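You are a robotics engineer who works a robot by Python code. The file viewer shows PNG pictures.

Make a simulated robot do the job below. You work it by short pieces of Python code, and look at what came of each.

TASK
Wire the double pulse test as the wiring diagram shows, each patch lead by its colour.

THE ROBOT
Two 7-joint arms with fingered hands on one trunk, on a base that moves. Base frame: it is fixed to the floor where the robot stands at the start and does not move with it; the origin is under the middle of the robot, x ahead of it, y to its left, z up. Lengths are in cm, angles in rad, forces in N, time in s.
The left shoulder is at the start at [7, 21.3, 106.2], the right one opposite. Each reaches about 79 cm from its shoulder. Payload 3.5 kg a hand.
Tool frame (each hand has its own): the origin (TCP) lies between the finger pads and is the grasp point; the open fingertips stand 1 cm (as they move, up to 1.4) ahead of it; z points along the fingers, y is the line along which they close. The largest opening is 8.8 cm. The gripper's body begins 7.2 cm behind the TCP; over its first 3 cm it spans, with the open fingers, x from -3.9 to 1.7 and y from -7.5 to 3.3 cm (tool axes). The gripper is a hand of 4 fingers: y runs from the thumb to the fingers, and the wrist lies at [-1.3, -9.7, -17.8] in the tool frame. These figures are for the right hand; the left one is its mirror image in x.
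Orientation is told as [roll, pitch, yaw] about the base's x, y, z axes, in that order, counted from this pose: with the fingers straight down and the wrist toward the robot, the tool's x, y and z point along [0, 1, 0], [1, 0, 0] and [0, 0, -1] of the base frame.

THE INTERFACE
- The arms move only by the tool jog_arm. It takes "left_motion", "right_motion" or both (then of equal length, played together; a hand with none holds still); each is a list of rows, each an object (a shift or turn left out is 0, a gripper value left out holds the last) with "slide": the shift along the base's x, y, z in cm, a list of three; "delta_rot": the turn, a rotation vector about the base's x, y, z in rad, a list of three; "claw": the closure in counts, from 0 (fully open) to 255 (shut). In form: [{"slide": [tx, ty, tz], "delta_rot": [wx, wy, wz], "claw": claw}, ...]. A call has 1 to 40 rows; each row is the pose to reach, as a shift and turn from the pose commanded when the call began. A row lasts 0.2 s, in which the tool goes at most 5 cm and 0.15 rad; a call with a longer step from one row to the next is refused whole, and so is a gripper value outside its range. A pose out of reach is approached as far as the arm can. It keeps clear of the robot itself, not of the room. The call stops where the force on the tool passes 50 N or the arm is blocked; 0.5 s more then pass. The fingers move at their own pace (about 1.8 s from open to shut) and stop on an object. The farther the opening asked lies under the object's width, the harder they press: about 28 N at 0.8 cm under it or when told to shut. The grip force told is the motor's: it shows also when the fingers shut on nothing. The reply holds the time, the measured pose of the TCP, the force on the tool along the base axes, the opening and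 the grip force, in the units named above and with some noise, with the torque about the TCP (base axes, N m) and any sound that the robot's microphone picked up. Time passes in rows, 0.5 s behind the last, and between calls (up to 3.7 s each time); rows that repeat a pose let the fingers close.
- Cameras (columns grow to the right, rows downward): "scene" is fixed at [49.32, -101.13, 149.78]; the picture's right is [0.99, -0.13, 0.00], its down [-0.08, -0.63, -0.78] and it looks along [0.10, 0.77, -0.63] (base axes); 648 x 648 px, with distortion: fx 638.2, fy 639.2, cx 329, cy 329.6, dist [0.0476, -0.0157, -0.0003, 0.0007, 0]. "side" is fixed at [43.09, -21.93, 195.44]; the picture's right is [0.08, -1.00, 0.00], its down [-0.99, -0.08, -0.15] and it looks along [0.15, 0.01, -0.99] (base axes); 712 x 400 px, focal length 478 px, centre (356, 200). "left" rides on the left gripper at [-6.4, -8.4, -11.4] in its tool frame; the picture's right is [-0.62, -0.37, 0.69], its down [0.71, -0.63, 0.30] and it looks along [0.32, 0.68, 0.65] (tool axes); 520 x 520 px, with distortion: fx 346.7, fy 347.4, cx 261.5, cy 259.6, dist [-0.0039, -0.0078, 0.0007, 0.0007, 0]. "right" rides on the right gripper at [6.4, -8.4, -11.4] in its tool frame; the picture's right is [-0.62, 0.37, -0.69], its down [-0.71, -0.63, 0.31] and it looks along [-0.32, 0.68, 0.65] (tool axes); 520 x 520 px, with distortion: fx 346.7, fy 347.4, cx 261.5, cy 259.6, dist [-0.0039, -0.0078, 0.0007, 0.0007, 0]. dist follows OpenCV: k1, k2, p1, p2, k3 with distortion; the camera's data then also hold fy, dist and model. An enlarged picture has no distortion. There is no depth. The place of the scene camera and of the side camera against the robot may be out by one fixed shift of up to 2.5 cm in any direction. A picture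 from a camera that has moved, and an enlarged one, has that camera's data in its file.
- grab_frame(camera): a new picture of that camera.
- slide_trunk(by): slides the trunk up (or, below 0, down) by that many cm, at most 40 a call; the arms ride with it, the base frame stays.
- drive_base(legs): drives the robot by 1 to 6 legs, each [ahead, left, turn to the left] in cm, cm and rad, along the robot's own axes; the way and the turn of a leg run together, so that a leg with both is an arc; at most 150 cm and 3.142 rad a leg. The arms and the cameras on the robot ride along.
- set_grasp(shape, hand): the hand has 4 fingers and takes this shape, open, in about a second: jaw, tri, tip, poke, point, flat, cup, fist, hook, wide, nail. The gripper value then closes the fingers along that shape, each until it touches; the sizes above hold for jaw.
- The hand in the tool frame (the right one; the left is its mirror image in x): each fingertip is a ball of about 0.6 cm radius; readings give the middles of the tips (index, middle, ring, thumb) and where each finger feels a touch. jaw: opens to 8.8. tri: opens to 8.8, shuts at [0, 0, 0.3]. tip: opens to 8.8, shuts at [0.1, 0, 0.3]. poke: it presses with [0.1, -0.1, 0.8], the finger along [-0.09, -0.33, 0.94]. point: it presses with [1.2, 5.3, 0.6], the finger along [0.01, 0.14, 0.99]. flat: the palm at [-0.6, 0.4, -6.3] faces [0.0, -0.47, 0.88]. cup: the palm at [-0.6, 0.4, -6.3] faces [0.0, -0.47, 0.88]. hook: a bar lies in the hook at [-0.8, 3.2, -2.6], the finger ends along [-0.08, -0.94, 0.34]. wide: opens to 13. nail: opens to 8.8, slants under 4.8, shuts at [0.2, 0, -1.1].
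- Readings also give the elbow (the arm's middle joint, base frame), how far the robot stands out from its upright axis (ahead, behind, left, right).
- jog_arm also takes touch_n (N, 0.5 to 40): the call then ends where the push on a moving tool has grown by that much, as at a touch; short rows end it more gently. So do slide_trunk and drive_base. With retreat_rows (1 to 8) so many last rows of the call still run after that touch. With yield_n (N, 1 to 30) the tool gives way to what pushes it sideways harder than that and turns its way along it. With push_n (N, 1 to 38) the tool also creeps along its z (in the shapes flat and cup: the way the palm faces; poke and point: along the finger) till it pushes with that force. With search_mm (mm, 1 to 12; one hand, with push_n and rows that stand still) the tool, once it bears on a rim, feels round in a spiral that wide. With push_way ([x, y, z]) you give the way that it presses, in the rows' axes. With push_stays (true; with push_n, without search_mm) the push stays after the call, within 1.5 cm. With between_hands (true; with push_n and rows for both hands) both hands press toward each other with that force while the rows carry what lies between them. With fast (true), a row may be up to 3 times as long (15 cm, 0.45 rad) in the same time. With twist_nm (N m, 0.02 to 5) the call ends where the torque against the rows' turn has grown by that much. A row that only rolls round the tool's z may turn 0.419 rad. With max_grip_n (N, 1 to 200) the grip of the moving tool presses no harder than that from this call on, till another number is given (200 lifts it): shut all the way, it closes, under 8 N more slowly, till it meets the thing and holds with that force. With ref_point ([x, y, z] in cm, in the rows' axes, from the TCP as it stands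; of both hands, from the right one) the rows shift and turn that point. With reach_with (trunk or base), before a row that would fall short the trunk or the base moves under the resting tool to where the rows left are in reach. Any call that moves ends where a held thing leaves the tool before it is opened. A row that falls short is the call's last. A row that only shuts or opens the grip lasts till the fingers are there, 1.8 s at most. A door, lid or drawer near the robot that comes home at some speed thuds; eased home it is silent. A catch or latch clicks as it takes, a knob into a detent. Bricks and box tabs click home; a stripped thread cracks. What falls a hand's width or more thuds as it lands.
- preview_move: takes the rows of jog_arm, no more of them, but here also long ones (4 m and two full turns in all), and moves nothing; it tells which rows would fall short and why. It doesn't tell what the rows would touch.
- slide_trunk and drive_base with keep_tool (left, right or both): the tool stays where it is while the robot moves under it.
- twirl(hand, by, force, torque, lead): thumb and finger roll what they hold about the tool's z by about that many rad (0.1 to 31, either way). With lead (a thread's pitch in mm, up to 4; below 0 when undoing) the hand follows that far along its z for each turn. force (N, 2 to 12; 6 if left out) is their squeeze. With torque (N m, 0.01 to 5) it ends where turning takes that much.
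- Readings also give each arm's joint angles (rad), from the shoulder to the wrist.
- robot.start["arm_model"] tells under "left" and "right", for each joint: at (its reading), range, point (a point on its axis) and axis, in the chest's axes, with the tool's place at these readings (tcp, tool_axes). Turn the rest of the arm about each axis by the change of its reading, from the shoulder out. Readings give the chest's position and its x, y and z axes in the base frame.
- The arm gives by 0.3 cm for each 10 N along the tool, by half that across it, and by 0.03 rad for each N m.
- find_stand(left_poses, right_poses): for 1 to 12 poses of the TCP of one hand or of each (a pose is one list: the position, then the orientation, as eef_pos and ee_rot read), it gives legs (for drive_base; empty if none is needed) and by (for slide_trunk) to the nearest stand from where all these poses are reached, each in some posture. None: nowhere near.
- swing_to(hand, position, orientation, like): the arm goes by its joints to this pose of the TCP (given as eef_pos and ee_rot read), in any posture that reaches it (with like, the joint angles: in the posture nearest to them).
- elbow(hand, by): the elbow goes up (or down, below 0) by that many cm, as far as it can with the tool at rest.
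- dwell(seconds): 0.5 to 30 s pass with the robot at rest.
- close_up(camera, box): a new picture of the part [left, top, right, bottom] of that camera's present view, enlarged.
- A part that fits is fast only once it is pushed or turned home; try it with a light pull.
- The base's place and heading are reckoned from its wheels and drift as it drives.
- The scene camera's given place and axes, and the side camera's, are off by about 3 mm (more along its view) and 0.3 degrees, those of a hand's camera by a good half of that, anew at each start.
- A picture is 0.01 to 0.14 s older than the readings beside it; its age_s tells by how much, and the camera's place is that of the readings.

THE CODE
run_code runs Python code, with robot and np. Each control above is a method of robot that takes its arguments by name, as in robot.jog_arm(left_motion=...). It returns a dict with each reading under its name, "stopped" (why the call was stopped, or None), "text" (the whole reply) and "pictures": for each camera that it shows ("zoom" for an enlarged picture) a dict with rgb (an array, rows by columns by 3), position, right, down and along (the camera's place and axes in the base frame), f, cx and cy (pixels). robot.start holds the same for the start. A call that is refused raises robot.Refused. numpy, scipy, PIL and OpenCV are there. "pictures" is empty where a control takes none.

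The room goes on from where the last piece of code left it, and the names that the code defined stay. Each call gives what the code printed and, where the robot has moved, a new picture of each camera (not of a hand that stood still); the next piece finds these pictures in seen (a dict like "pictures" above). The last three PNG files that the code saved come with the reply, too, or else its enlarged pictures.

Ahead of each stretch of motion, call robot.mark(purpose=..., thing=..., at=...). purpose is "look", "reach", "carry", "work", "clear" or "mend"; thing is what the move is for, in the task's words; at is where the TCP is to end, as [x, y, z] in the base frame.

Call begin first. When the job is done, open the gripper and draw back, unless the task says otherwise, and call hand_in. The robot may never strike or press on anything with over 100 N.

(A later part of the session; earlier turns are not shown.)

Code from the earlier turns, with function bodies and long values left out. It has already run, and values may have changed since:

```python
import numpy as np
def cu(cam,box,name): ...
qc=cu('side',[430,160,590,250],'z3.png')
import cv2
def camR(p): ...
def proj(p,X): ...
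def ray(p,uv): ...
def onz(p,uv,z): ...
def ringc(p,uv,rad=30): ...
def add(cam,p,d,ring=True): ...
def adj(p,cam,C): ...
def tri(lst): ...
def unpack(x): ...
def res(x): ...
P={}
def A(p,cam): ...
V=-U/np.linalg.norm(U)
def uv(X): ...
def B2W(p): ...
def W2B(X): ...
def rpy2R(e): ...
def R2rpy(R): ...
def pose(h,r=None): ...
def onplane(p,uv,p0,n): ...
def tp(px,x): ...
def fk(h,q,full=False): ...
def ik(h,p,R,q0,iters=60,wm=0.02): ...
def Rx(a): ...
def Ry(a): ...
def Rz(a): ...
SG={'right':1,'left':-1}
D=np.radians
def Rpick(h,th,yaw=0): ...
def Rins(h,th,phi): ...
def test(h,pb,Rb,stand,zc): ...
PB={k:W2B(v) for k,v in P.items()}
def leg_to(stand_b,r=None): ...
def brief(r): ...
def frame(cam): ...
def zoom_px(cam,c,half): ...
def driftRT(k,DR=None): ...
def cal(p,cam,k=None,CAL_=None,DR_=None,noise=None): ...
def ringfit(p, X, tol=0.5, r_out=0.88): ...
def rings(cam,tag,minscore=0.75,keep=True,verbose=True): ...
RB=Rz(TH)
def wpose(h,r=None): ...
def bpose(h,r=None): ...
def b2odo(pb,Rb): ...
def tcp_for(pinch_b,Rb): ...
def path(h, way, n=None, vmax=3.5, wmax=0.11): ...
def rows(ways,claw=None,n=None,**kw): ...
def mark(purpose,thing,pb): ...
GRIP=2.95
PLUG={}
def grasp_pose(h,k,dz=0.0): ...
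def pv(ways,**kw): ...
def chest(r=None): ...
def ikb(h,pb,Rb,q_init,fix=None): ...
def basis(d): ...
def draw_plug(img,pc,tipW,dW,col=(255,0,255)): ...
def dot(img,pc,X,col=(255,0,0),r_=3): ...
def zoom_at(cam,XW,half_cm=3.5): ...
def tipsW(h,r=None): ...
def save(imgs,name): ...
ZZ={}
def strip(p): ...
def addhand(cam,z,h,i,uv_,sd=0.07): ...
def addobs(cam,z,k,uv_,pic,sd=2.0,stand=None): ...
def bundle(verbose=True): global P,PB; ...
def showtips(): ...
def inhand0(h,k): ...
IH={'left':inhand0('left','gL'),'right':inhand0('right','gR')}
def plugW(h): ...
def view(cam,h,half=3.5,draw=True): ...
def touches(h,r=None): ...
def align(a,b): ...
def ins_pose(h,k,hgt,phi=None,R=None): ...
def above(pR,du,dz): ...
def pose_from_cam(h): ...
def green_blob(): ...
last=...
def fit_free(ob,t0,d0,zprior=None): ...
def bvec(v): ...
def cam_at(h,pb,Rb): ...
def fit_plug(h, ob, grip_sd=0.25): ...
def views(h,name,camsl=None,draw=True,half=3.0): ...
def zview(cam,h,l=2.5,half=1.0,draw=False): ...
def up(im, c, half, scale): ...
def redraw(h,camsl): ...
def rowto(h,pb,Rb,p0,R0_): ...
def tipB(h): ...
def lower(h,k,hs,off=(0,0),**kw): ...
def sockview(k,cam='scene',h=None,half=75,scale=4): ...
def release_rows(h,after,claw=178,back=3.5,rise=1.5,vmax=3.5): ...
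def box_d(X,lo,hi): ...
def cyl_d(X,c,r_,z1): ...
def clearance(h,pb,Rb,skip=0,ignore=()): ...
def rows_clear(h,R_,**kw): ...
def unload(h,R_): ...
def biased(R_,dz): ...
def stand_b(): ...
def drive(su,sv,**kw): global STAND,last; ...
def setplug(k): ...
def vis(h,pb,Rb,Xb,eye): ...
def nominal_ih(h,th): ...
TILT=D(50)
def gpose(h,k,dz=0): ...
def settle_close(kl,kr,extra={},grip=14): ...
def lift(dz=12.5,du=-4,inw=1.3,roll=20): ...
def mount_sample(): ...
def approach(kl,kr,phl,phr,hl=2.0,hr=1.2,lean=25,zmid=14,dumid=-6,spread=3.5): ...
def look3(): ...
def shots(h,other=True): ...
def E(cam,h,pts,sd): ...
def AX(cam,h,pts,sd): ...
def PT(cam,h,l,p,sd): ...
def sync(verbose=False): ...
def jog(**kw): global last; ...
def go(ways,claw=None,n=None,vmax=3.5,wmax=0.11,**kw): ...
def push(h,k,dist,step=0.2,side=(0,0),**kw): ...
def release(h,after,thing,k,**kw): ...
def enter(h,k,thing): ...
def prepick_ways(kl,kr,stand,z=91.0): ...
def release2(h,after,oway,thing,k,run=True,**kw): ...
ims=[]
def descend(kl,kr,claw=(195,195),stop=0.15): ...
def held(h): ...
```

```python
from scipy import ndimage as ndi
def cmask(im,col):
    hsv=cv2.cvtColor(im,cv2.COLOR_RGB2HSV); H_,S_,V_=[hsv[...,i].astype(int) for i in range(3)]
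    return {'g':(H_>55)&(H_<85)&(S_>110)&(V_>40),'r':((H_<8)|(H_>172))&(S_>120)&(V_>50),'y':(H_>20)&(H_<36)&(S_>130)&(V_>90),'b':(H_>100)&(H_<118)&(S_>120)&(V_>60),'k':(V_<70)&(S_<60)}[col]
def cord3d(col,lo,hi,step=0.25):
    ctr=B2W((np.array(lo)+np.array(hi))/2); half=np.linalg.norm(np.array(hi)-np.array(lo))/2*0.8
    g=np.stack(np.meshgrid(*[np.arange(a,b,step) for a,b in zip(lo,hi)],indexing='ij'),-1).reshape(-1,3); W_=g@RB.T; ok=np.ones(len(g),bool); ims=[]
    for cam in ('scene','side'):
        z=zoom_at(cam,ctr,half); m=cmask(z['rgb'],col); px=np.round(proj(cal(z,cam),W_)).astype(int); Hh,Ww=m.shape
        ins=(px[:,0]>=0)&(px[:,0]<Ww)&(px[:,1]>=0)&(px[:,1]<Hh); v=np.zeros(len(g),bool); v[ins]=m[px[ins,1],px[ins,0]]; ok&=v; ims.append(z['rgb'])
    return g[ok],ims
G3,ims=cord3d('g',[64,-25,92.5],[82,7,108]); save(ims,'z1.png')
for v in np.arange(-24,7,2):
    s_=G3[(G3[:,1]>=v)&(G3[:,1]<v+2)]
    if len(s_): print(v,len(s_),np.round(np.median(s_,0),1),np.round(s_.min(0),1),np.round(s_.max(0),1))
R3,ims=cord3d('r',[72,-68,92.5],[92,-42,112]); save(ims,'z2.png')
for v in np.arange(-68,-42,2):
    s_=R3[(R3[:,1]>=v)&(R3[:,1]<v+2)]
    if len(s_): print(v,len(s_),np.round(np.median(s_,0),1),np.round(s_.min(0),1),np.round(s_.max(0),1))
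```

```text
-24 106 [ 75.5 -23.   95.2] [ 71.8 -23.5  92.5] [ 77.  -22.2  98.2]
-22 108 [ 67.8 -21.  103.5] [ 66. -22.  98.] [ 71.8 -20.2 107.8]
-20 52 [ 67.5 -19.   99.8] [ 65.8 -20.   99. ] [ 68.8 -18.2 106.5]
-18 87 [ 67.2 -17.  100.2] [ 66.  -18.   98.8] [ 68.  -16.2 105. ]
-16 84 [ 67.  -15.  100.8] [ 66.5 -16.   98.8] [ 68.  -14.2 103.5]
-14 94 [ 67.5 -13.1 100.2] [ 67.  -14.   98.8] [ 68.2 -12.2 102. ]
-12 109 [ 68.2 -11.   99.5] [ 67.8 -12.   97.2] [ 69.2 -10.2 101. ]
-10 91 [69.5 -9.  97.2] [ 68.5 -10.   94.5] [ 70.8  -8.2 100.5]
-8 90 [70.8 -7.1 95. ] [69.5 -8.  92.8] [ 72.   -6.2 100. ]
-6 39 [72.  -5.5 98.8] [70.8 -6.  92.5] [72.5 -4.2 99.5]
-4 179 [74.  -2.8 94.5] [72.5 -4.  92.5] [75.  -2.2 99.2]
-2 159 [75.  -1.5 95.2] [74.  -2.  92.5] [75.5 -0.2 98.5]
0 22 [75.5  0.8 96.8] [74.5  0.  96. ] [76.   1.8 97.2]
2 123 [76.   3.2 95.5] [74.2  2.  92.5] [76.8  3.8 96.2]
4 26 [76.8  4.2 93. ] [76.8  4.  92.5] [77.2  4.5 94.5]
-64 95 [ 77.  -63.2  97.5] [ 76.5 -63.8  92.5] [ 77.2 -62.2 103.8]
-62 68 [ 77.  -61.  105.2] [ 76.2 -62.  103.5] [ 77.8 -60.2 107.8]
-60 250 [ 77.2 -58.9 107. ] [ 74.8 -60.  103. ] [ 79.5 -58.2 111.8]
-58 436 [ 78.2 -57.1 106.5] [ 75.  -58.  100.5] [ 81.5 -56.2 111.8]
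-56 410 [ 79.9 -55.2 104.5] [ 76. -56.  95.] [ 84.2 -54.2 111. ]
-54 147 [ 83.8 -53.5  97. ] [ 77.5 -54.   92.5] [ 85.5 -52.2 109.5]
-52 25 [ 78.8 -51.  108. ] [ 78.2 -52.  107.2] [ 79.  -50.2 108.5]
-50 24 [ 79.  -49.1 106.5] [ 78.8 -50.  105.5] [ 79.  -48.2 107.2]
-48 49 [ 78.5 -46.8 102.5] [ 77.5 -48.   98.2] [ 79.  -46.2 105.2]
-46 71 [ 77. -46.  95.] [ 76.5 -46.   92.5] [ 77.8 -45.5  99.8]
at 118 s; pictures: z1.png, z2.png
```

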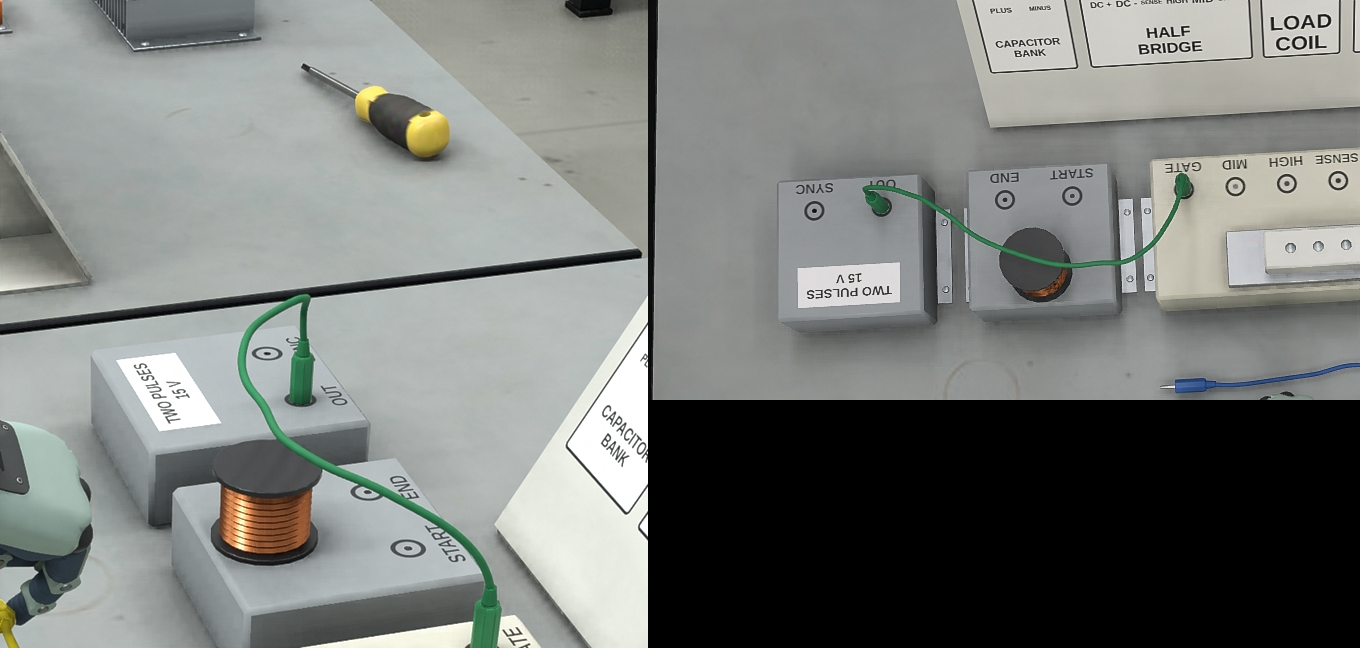

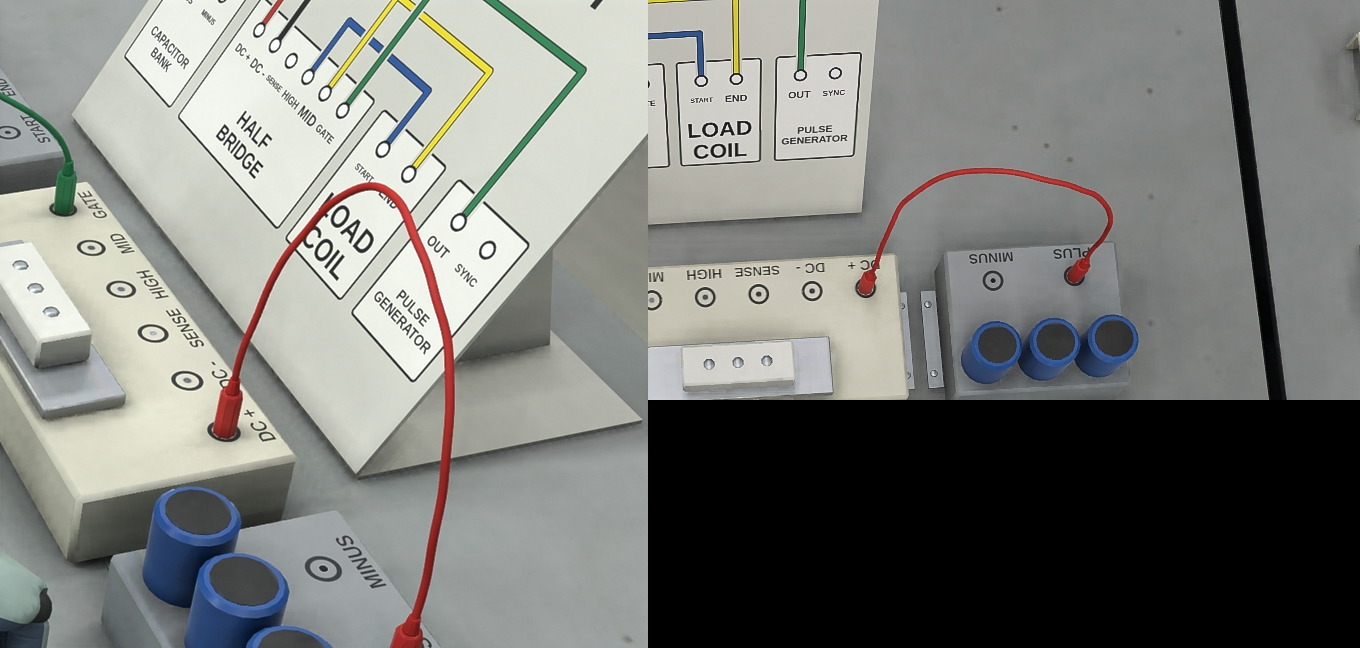

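```python
drive(10.5,-17.5); sync()
rings('right','12'); rings('left','12'); bundle()
look3()
```

```text
leg [ 7.183 30.928  0.   ]
t 120.6 stopped None base [11.84, -15.59, 0.148] chest z 106.46
  left B [58.54  3.45 98.81] rot [0.486, -0.004, 0.145] F [0.1, 0.5, -0.2] w 0.79 g 14.8 q [ 2.71  0.18  0.66  2.08  1.04 -0.08 -0.19]
  right B [ 58.82 -39.45  98.84] rot [-0.487, -0.003, 0.153] F [1.3, 0.2, -0.4] w 0.68 g 5.8 q [ 2.71  0.23  0.63  2.08  1.04 -0.04 -0.24]
  > left_touch: [[-0.23, 0.72, 0.4], -, -, [-0.17, -0.46, 0.18]]
  > right_touch: [[-0.07, 0.72, 0.29], -, -, [0.01, -0.49, 0.32]]
stand (array([  9.99523319, -16.91506549]), np.float64(0.004258432743715096))
right HIGH [-0.44  0.32] 0.94; SENSE [-0.41  0.35] 0.95; DCm [-0.39  0.38] 0.95
left SYNC [-0.42  0.26] 0.92
cost 41.8 n 144 drift [ 0.7554  0.3085 -0.0066] z sock 89.03 z plug 84.59 hand res [-0.2 -1.5 -0.3 -0.5  0.5 -0.3  0.4 -0.9  1.1 -0.3 -0.4  0.1 -0.1  0.9
  0.1  0.5  0.4 -0.9 -0.1 -1.8 -0.4 -0.7  0.8  1.2]
  right [ 0.1052 -0.0425  0.444  -0.0009 -0.0029 -0.0005]
  left [ 0.1553 -0.0586  0.1413 -0.0029 -0.0016  0.0023]
right [0.02, 0.96, 0.36] [-0.03, -1.02, 0.22]
left [-0.18, 0.85, 0.36] [-0.11, -0.89, 0.25]
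at 121 s; pictures: scene, right, left, side, z1.png, z2.png, z3.png
```

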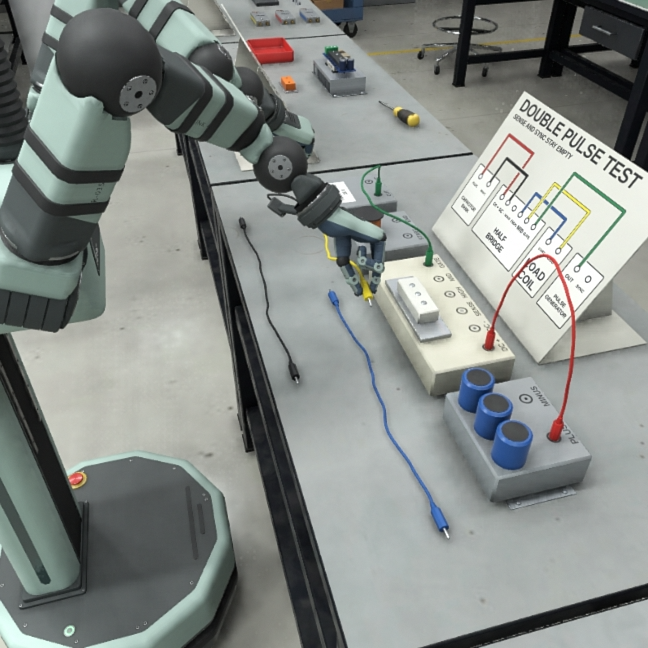

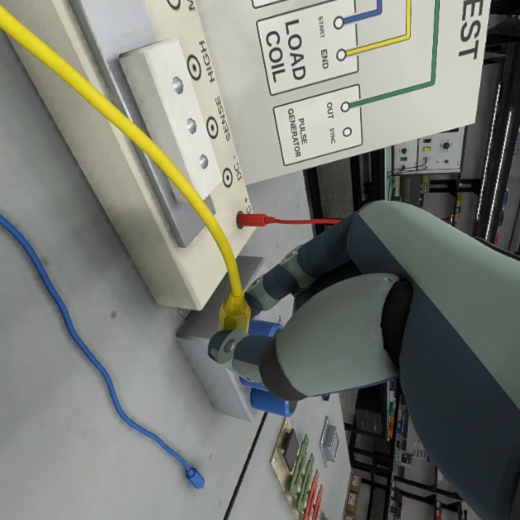

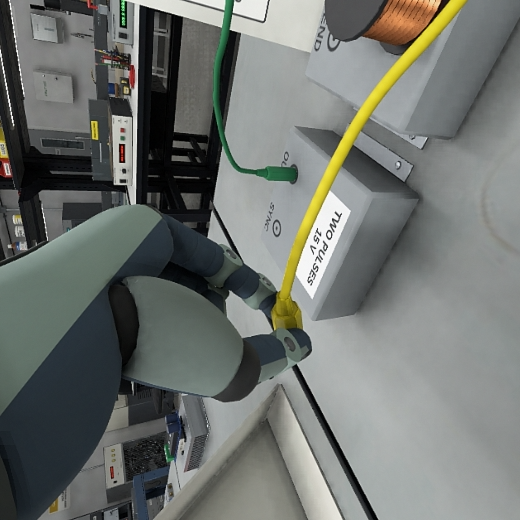

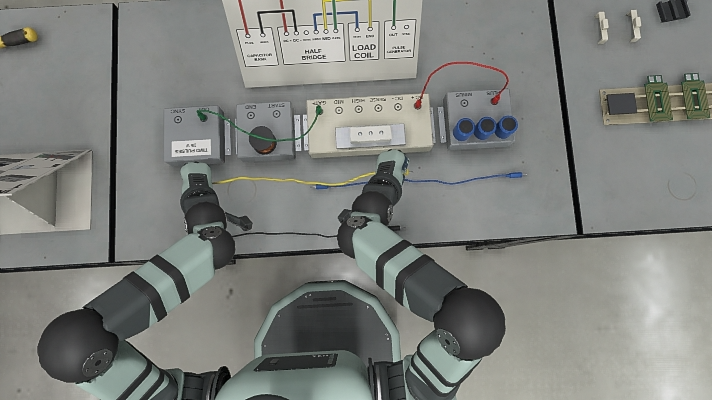

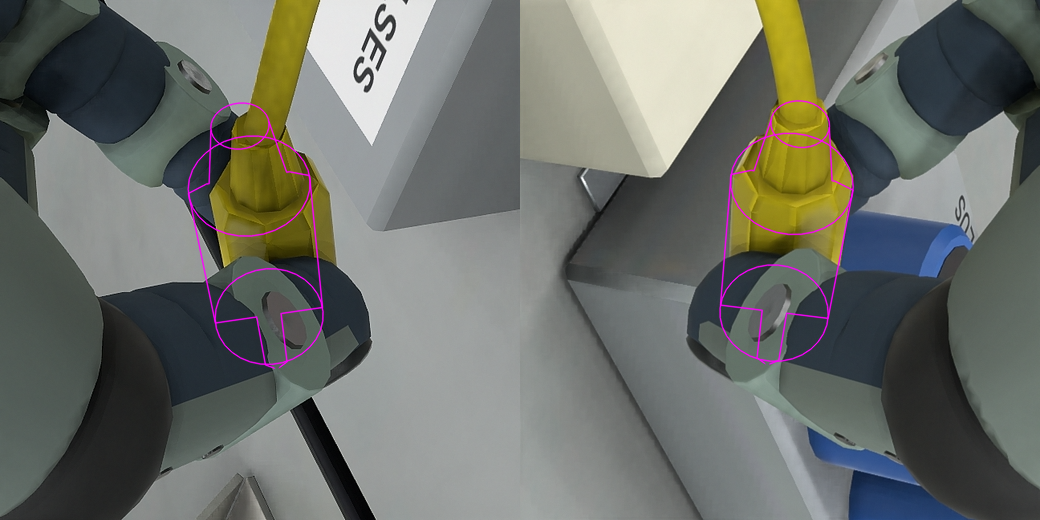

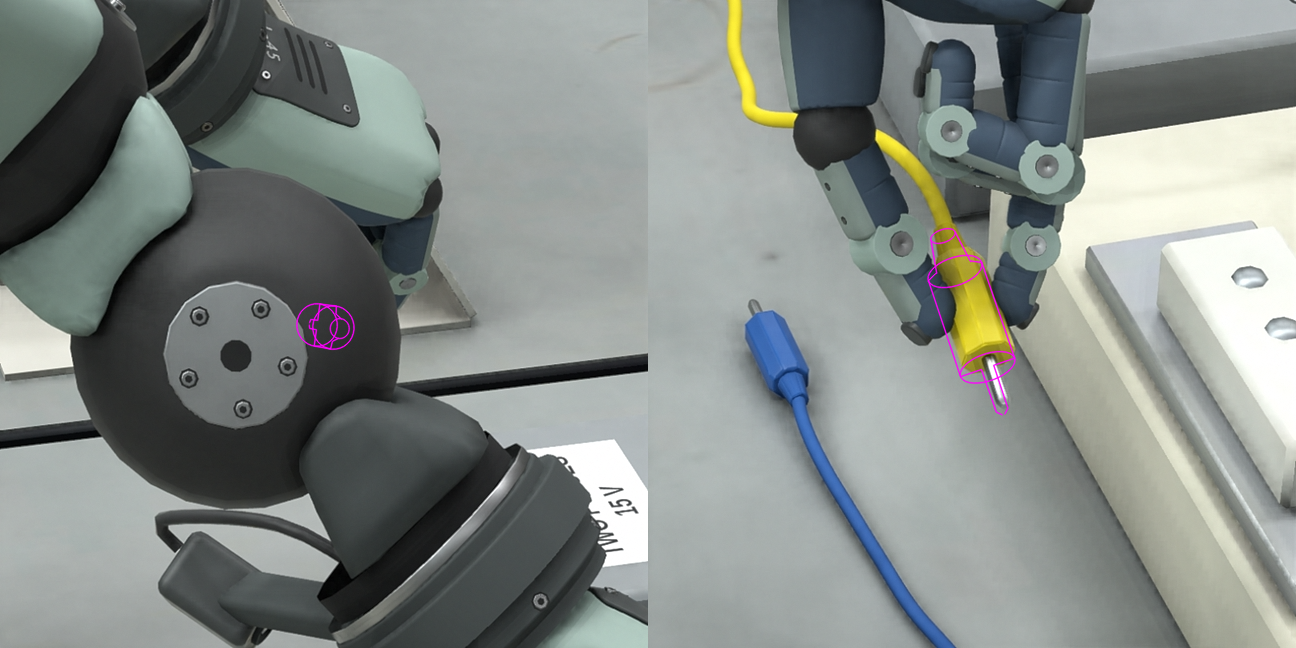

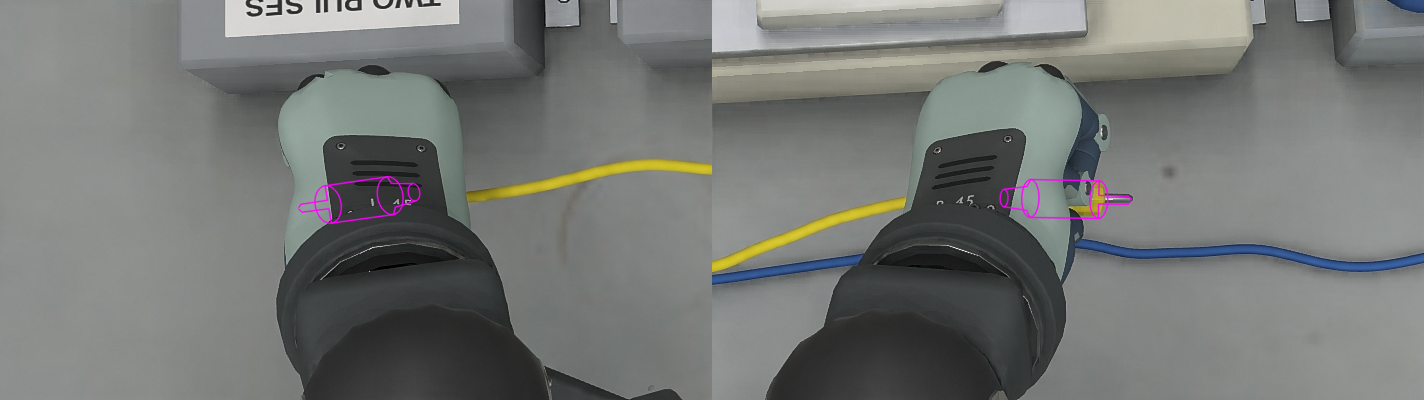

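```python
IH['left']=(np.array([1.75,0.0,2.65]),IH['left'][1])
def approach2(kl,kr,phl,phr,hl=2.0,hr=1.2,lean=25,z1=109,z2=108,u1=62,u2=75.5,du3=(1.2,0.3)):
    a=ins_pose('left',kl,hl,phl); b=ins_pose('right',kr,hr,phr); ways={}
    for h,(p,R),d3 in (('left',a,du3[0]),('right',b,du3[1])):
        s_=SG[h]
        ways[h]=[(np.array([u1,p[1]-s_*5,z1]),Ry(D(lean))@Rins(h,TILT+D(25),D(90))),(np.array([u2,p[1]-s_*1,z2]),Ry(D(lean*0.8))@R),(p+[d3,0,5],Ry(D(4))@R),(p,R)]
    m=rows(ways,dict(left=255,right=255),vmax=3.2,wmax=0.11)
    txt=[l for l in robot.preview_move(**m)['text'].split('\n') if 'fingertips' not in l]; print(len(m['left_motion']),txt)
    for h in SG: print(h,min(rows_clear(h,m[h+'_motion'])))
    return m,not any('short' in l for l in txt)
m,ok=approach2('END','MID',80,72)
if ok:
    jog(**m,max_grip_n=14.5); look3()
```

```text
24 ['every row is in reach']
right (3.24, 'GATE', 1)
left (3.08, 'coil', 1)
t 126.6 stopped None base [11.84, -15.59, 0.148] chest z 106.56
  left B [76.12 -6.02 94.22] rot [-0.698, 0.009, 0.328] F [0.1, -0.1, -0.1] w 0.66 g 14.5 q [ 2.02  0.61  0.99  1.47  0.44 -0.03 -0.14]
  right B [ 76.22 -27.3   93.38] rot [0.698, 0.003, -0.166] F [-0.3, -0.8, 0.2] w 0.8 g 6.2 q [2.03 0.56 0.97 1.53 0.48 0.13 0.01]
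  > left_touch: [[-0.02, 0.61, 0.31], -, -, [0.15, -0.63, 0.13]]
  > right_touch: [[0.14, 0.6, 0.27], -, -, [0.02, -0.61, 0.33]]
  > left joints allow a turn about the tool's z of: [1.571, -1.047]
  > right joints allow a turn about the tool's z of: [1.047, -1.92]
right [0.05, 1.0, 0.33] [-0.03, -1.02, 0.22]
left [-0.07, 0.91, 0.24] [0.22, -0.96, 0.21]
at 127 s; pictures: scene, right, left, side, z1.png, z2.png, z3.png
```

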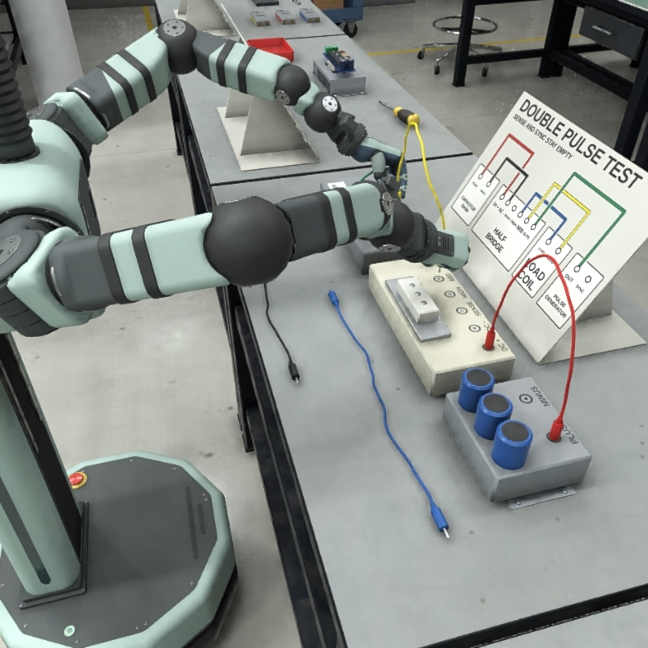

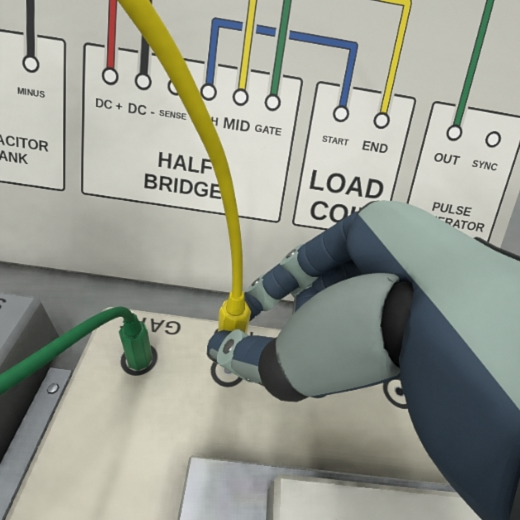

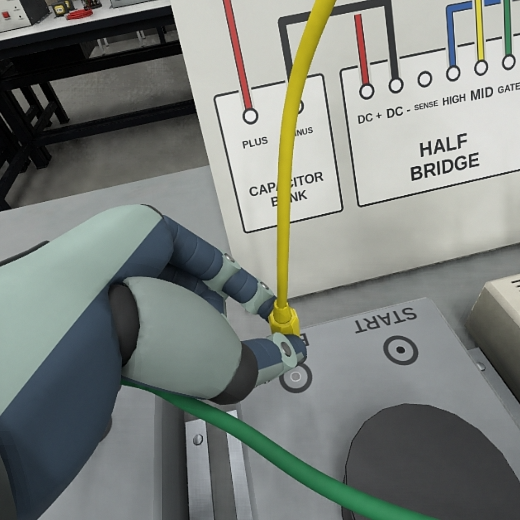

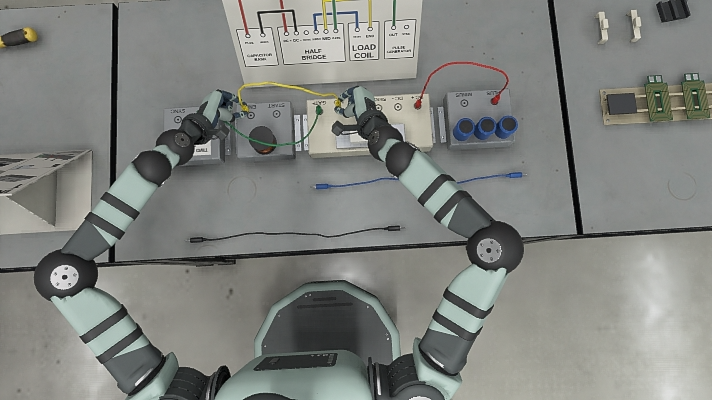

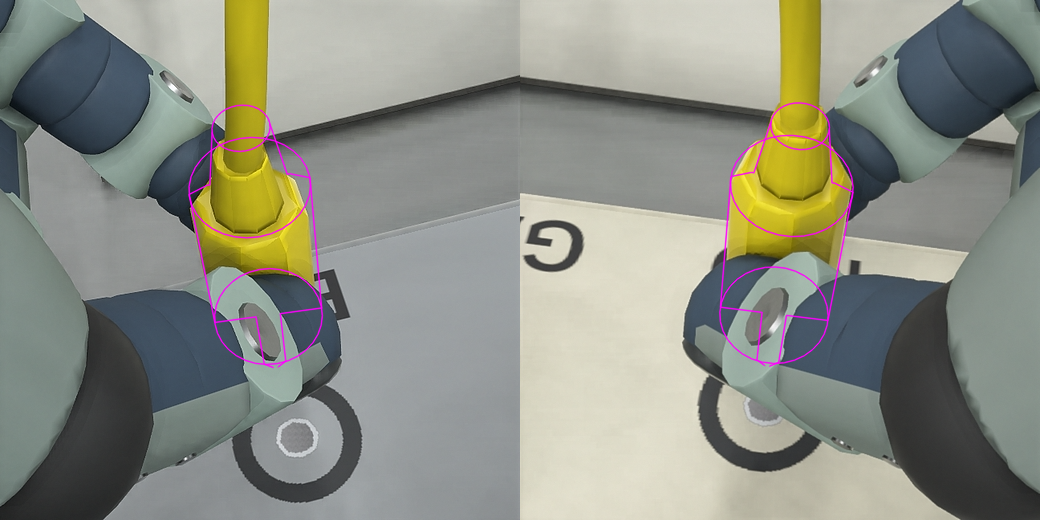

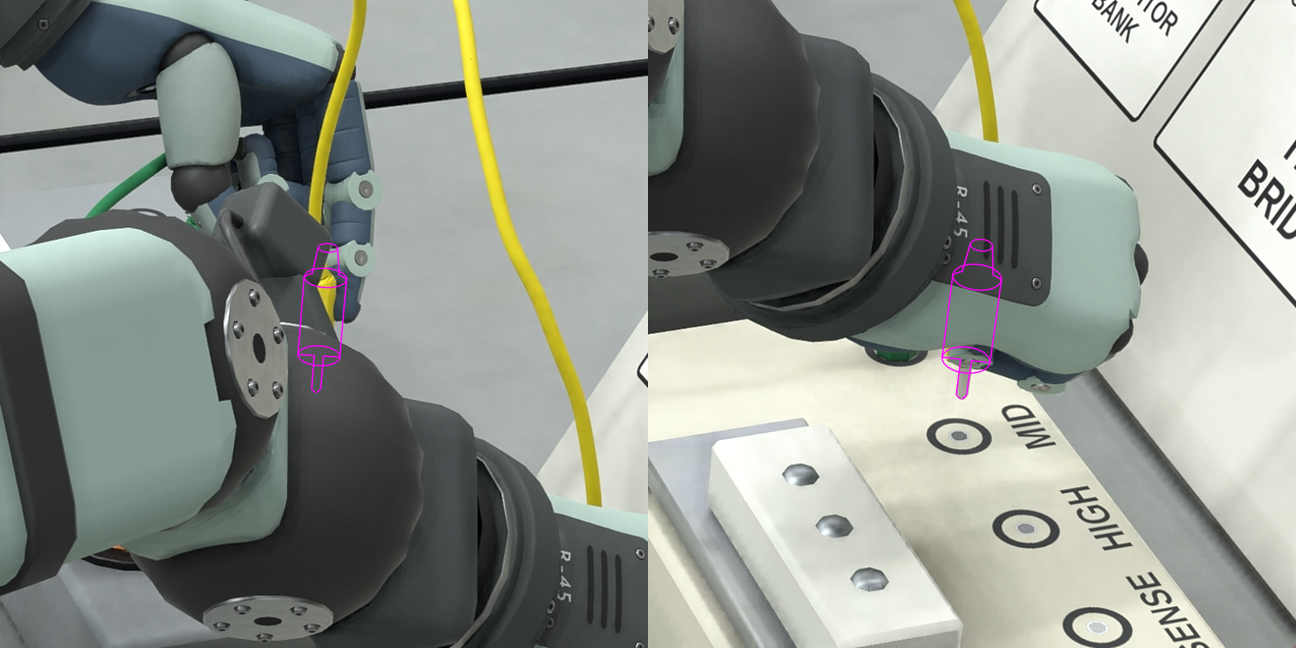

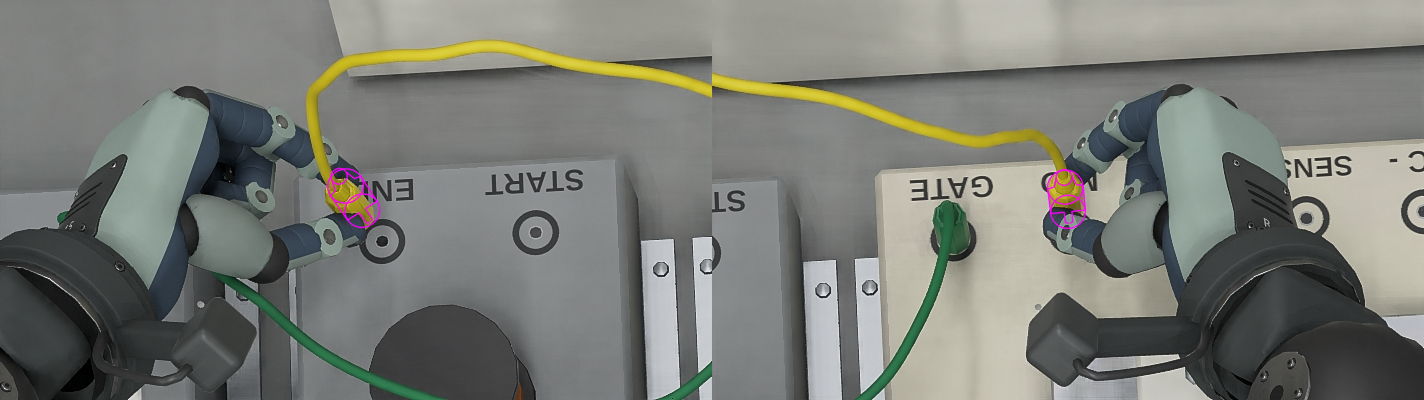

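```python
rings('right','13'); rings('left','13'); bundle(); shots('right')
```

```text
right 
left START [ 0.03 -0.14] 0.89
cost 43.5 n 145 drift [ 0.7471  0.3823 -0.0069] z sock 89.03 z plug 84.59 hand res [-0.2 -1.5 -0.2 -0.5  0.5 -0.3  0.4 -0.8  1.1 -0.3 -0.4  0.1 -0.2  0.9
  0.1  0.6  0.5 -0.9 -0.1 -1.8 -0.4 -0.7  0.8  1.2]
  right [ 0.1066 -0.044   0.4479 -0.0008 -0.003  -0.0006]
  left [ 0.1423 -0.057   0.1434 -0.003  -0.0018  0.0021]
at 127 s; pictures: z1.png, z2.png, z3.png
```

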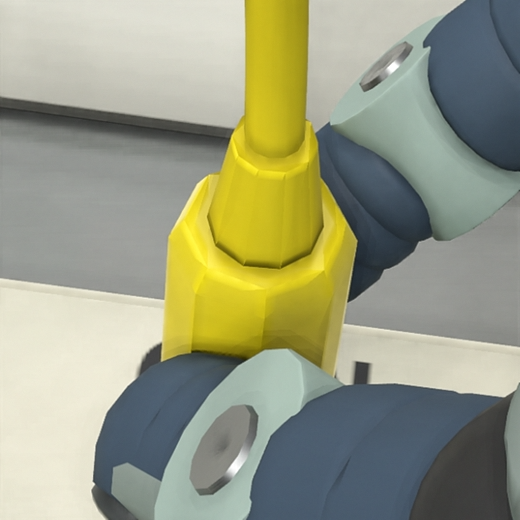

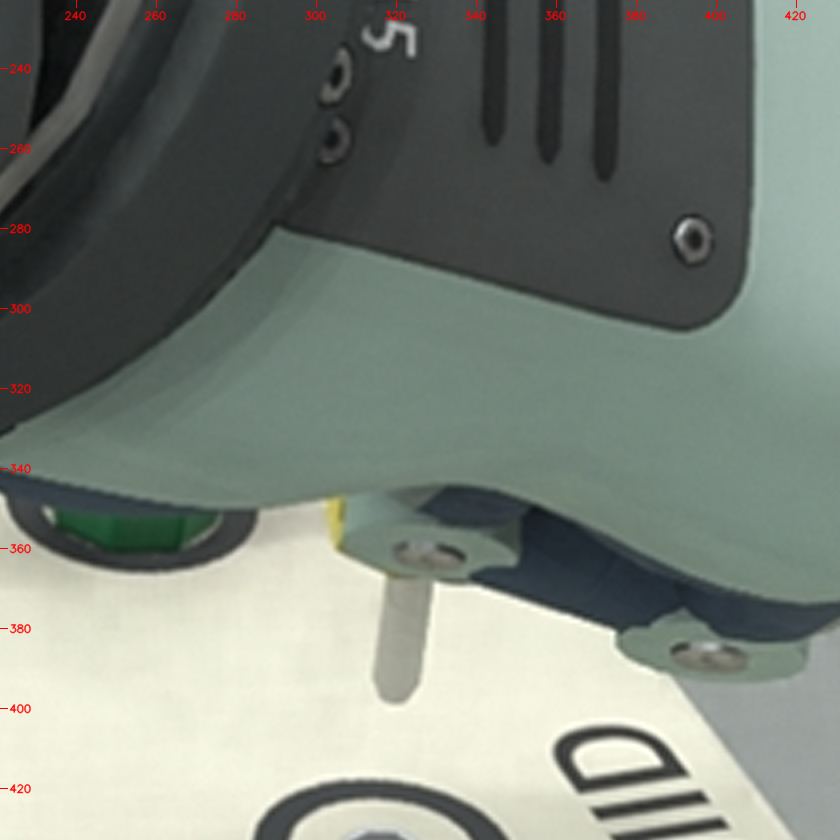

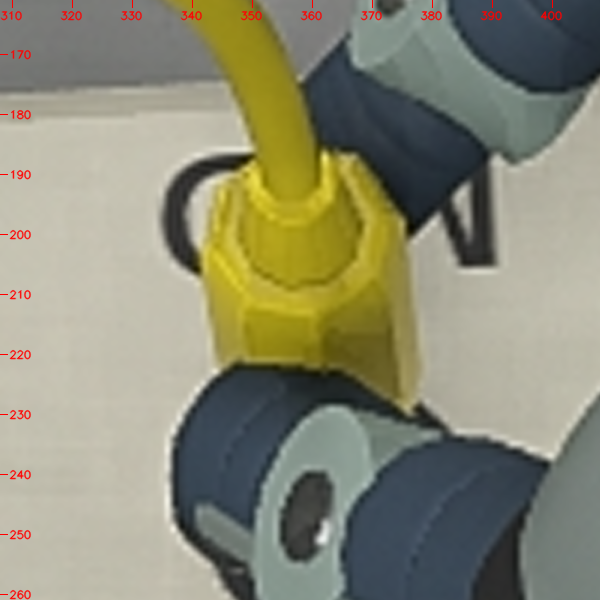

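```python
h='right'
fit_plug(h,PT('right',h,5,(275,143),10)+E('right',h,[(168,238),(162,360),(357,238),(335,372)],10)
 +PT('scene',h,.17,(320.2,393),1)+AX('scene',h,[(323.2,369)],.7)
 +PT('side',h,5,(356.5,190.5),1)+E('side',h,[(341.5,205),(344.3,222),(376,202),(378.5,221)],0.8),grip_sd=0.15)
print(np.round(PB['MID'],2)); save(redraw(h,('right','scene','side')),'z3.png')
enter(h,'MID','yellow patch lead')
save(sockview('MID',h=h),'z1.png'); save([zview('right',h,3,2.5,True)],'z2.png')
```

```text
right tip [-1.83  0.08  2.45] d [-0.657  0.001  0.754] l 2.85 sd [0.03 0.02 0.05 0.01 0.01] res [ 0.3 -0.   0.7  0.7 -0.3 -0.4 -0.2  0.  -0.2 -0.2  0.2  0.1  0.4  0.8
  0.5  0.2  0.6  0.2 -0.3  0.   0.1]
   tipB [ 76.9  -27.34  90.33] dB [-0.009 -0.019 -1.   ]
[ 76.97 -27.32  89.03]
clear at the end (1.38, 'bridge', 12)
t 129.0 stopped None base [11.84, -15.59, 0.148] chest z 106.57
  left B [76.12 -6.   94.27] rot [-0.698, 0.009, 0.328] F [-0.3, 0.6, -0.3] w 0.66 g 14.6 q [ 2.02  0.61  0.99  1.47  0.44 -0.03 -0.14]
  right B [ 76.29 -27.3   91.71] rot [0.715, 0.003, -0.169] F [0.0, 0.3, 2.4] w 0.86 g 6.4 q [ 1.99  0.57  0.96  1.53  0.43  0.15 -0.  ]
  > left_touch: [[0.03, 0.58, 0.23], -, -, [0.08, -0.6, 0.24]]
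  > right_touch: [[0.14, 0.67, 0.31], -, -, [-0.03, -0.52, 0.22]]
  > right joints allow a turn about the tool's z of: [1.222, -1.745]
tip - socket [ 0.03 -0.18 -0.36] d [-0.004 -0.001 -1.   ] [0.05, 1.0, 0.33] [-0.03, -1.02, 0.22]
at 129 s; pictures: scene, right, side, z3.png, z1.png, z2.png
```

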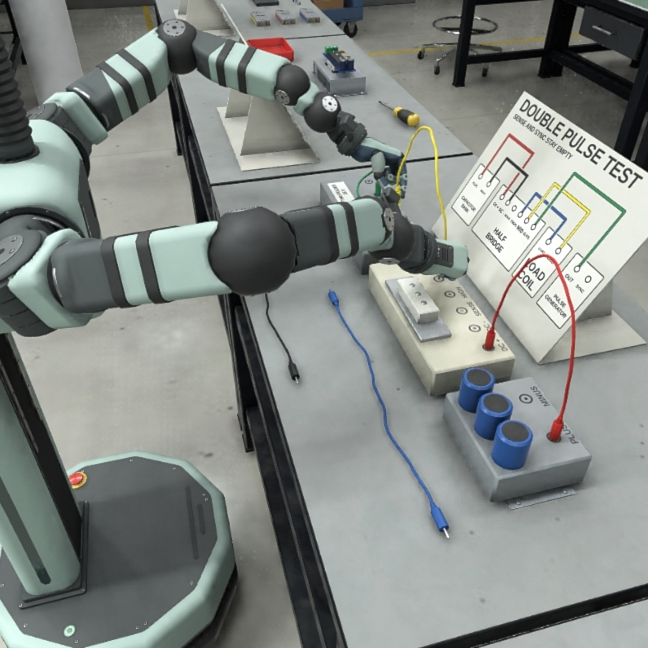

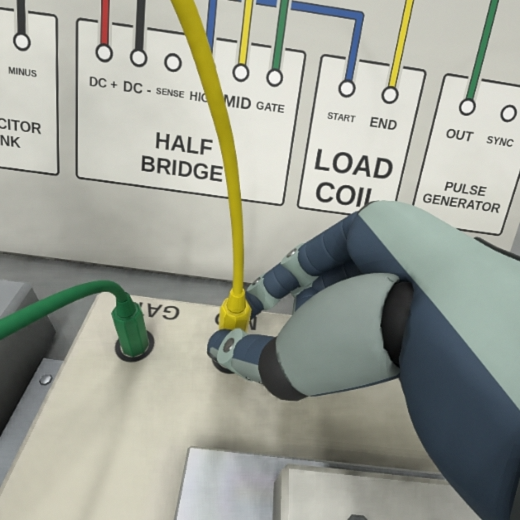

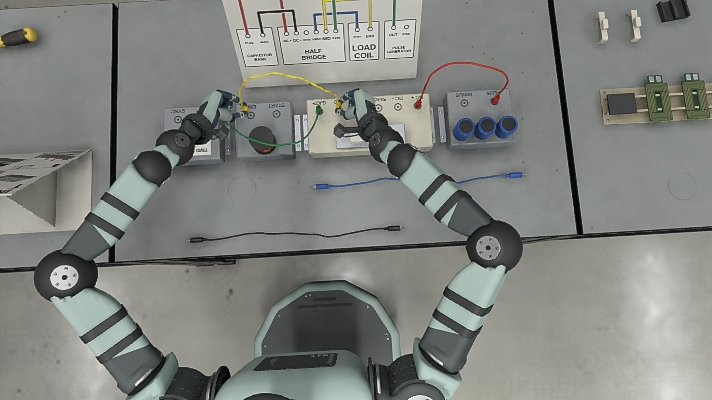

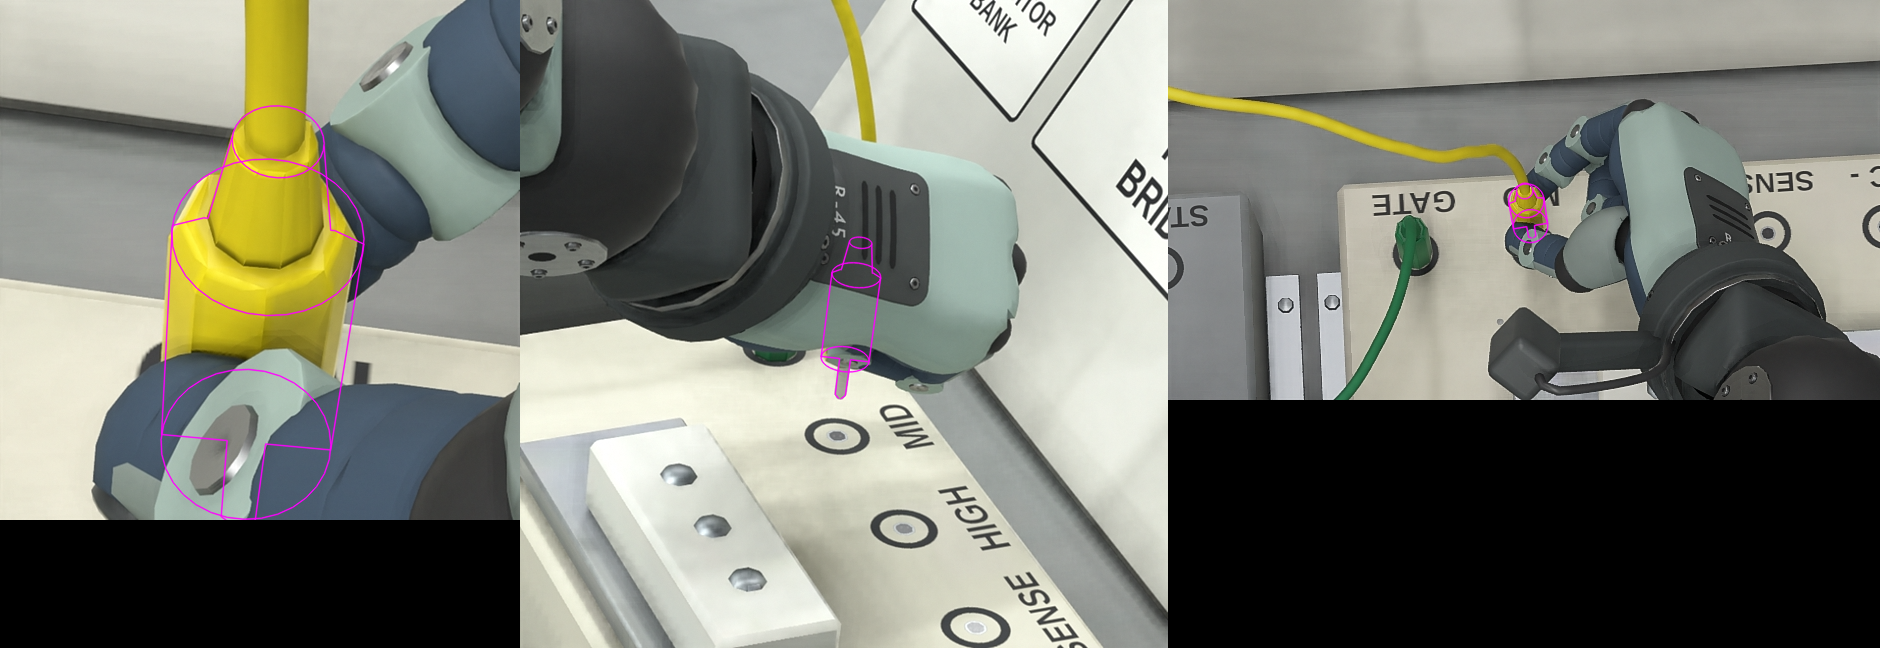

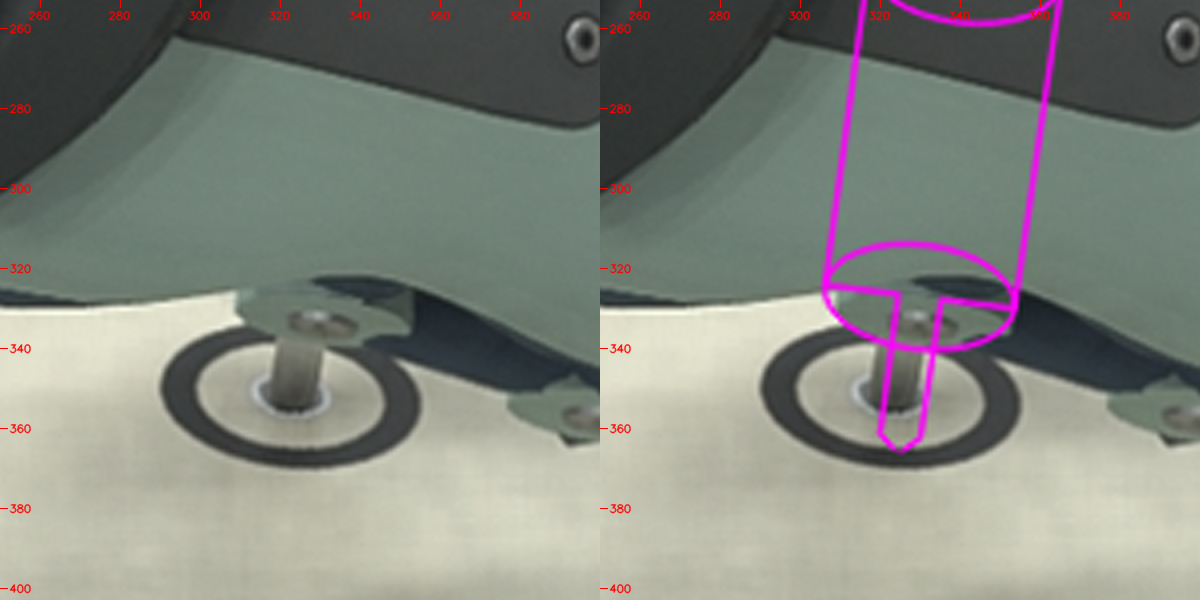

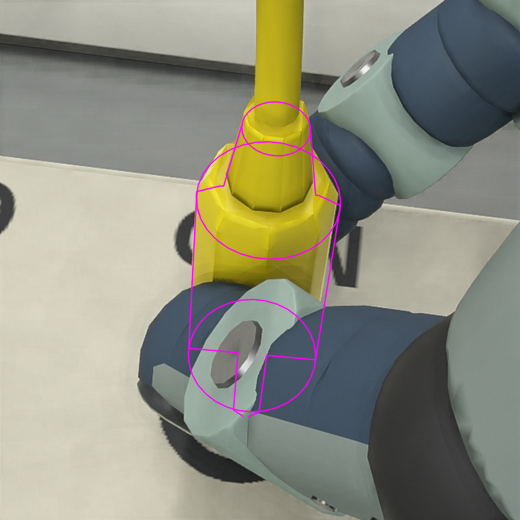

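```python
push('right','MID',0.85,step=0.17,side=(0,0.05),touch_n=8,max_grip_n=17)
save(sockview('MID',h='right'),'z1.png'); save([zview('right','right',3,2.5,True)],'z2.png')
```

```text
t 130.5 stopped None base [11.84, -15.59, 0.148] chest z 106.53
  left B [76.08 -6.01 94.26] rot [-0.698, 0.009, 0.328] F [0.2, 0.2, -0.4] w 0.66 g 14.6 q [ 2.01  0.61  0.99  1.47  0.44 -0.03 -0.14]
  right B [ 76.27 -27.28  91.07] rot [0.72, -0.005, -0.168] F [-0.5, 0.5, 4.3] w 0.64 g 17.2 q [ 1.98  0.57  0.95  1.53  0.41  0.17 -0.01]
  > left_touch: [[0.04, 0.6, 0.24], -, -, [0.14, -0.59, 0.18]]
  > right_touch: [[0.15, 0.78, 0.32], -, -, [-0.04, -0.56, 0.32]]
  > right joints allow a turn about the tool's z of: [1.222, -1.745]
tip - socket [ 0.11 -0.03 -0.95] d [ 0.003  0.002 -1.   ] [0.09, 1.01, 0.35] [-0.03, -0.84, 0.19] sag 0.25
at 131 s; pictures: scene, right, side, z1.png, z2.png
```

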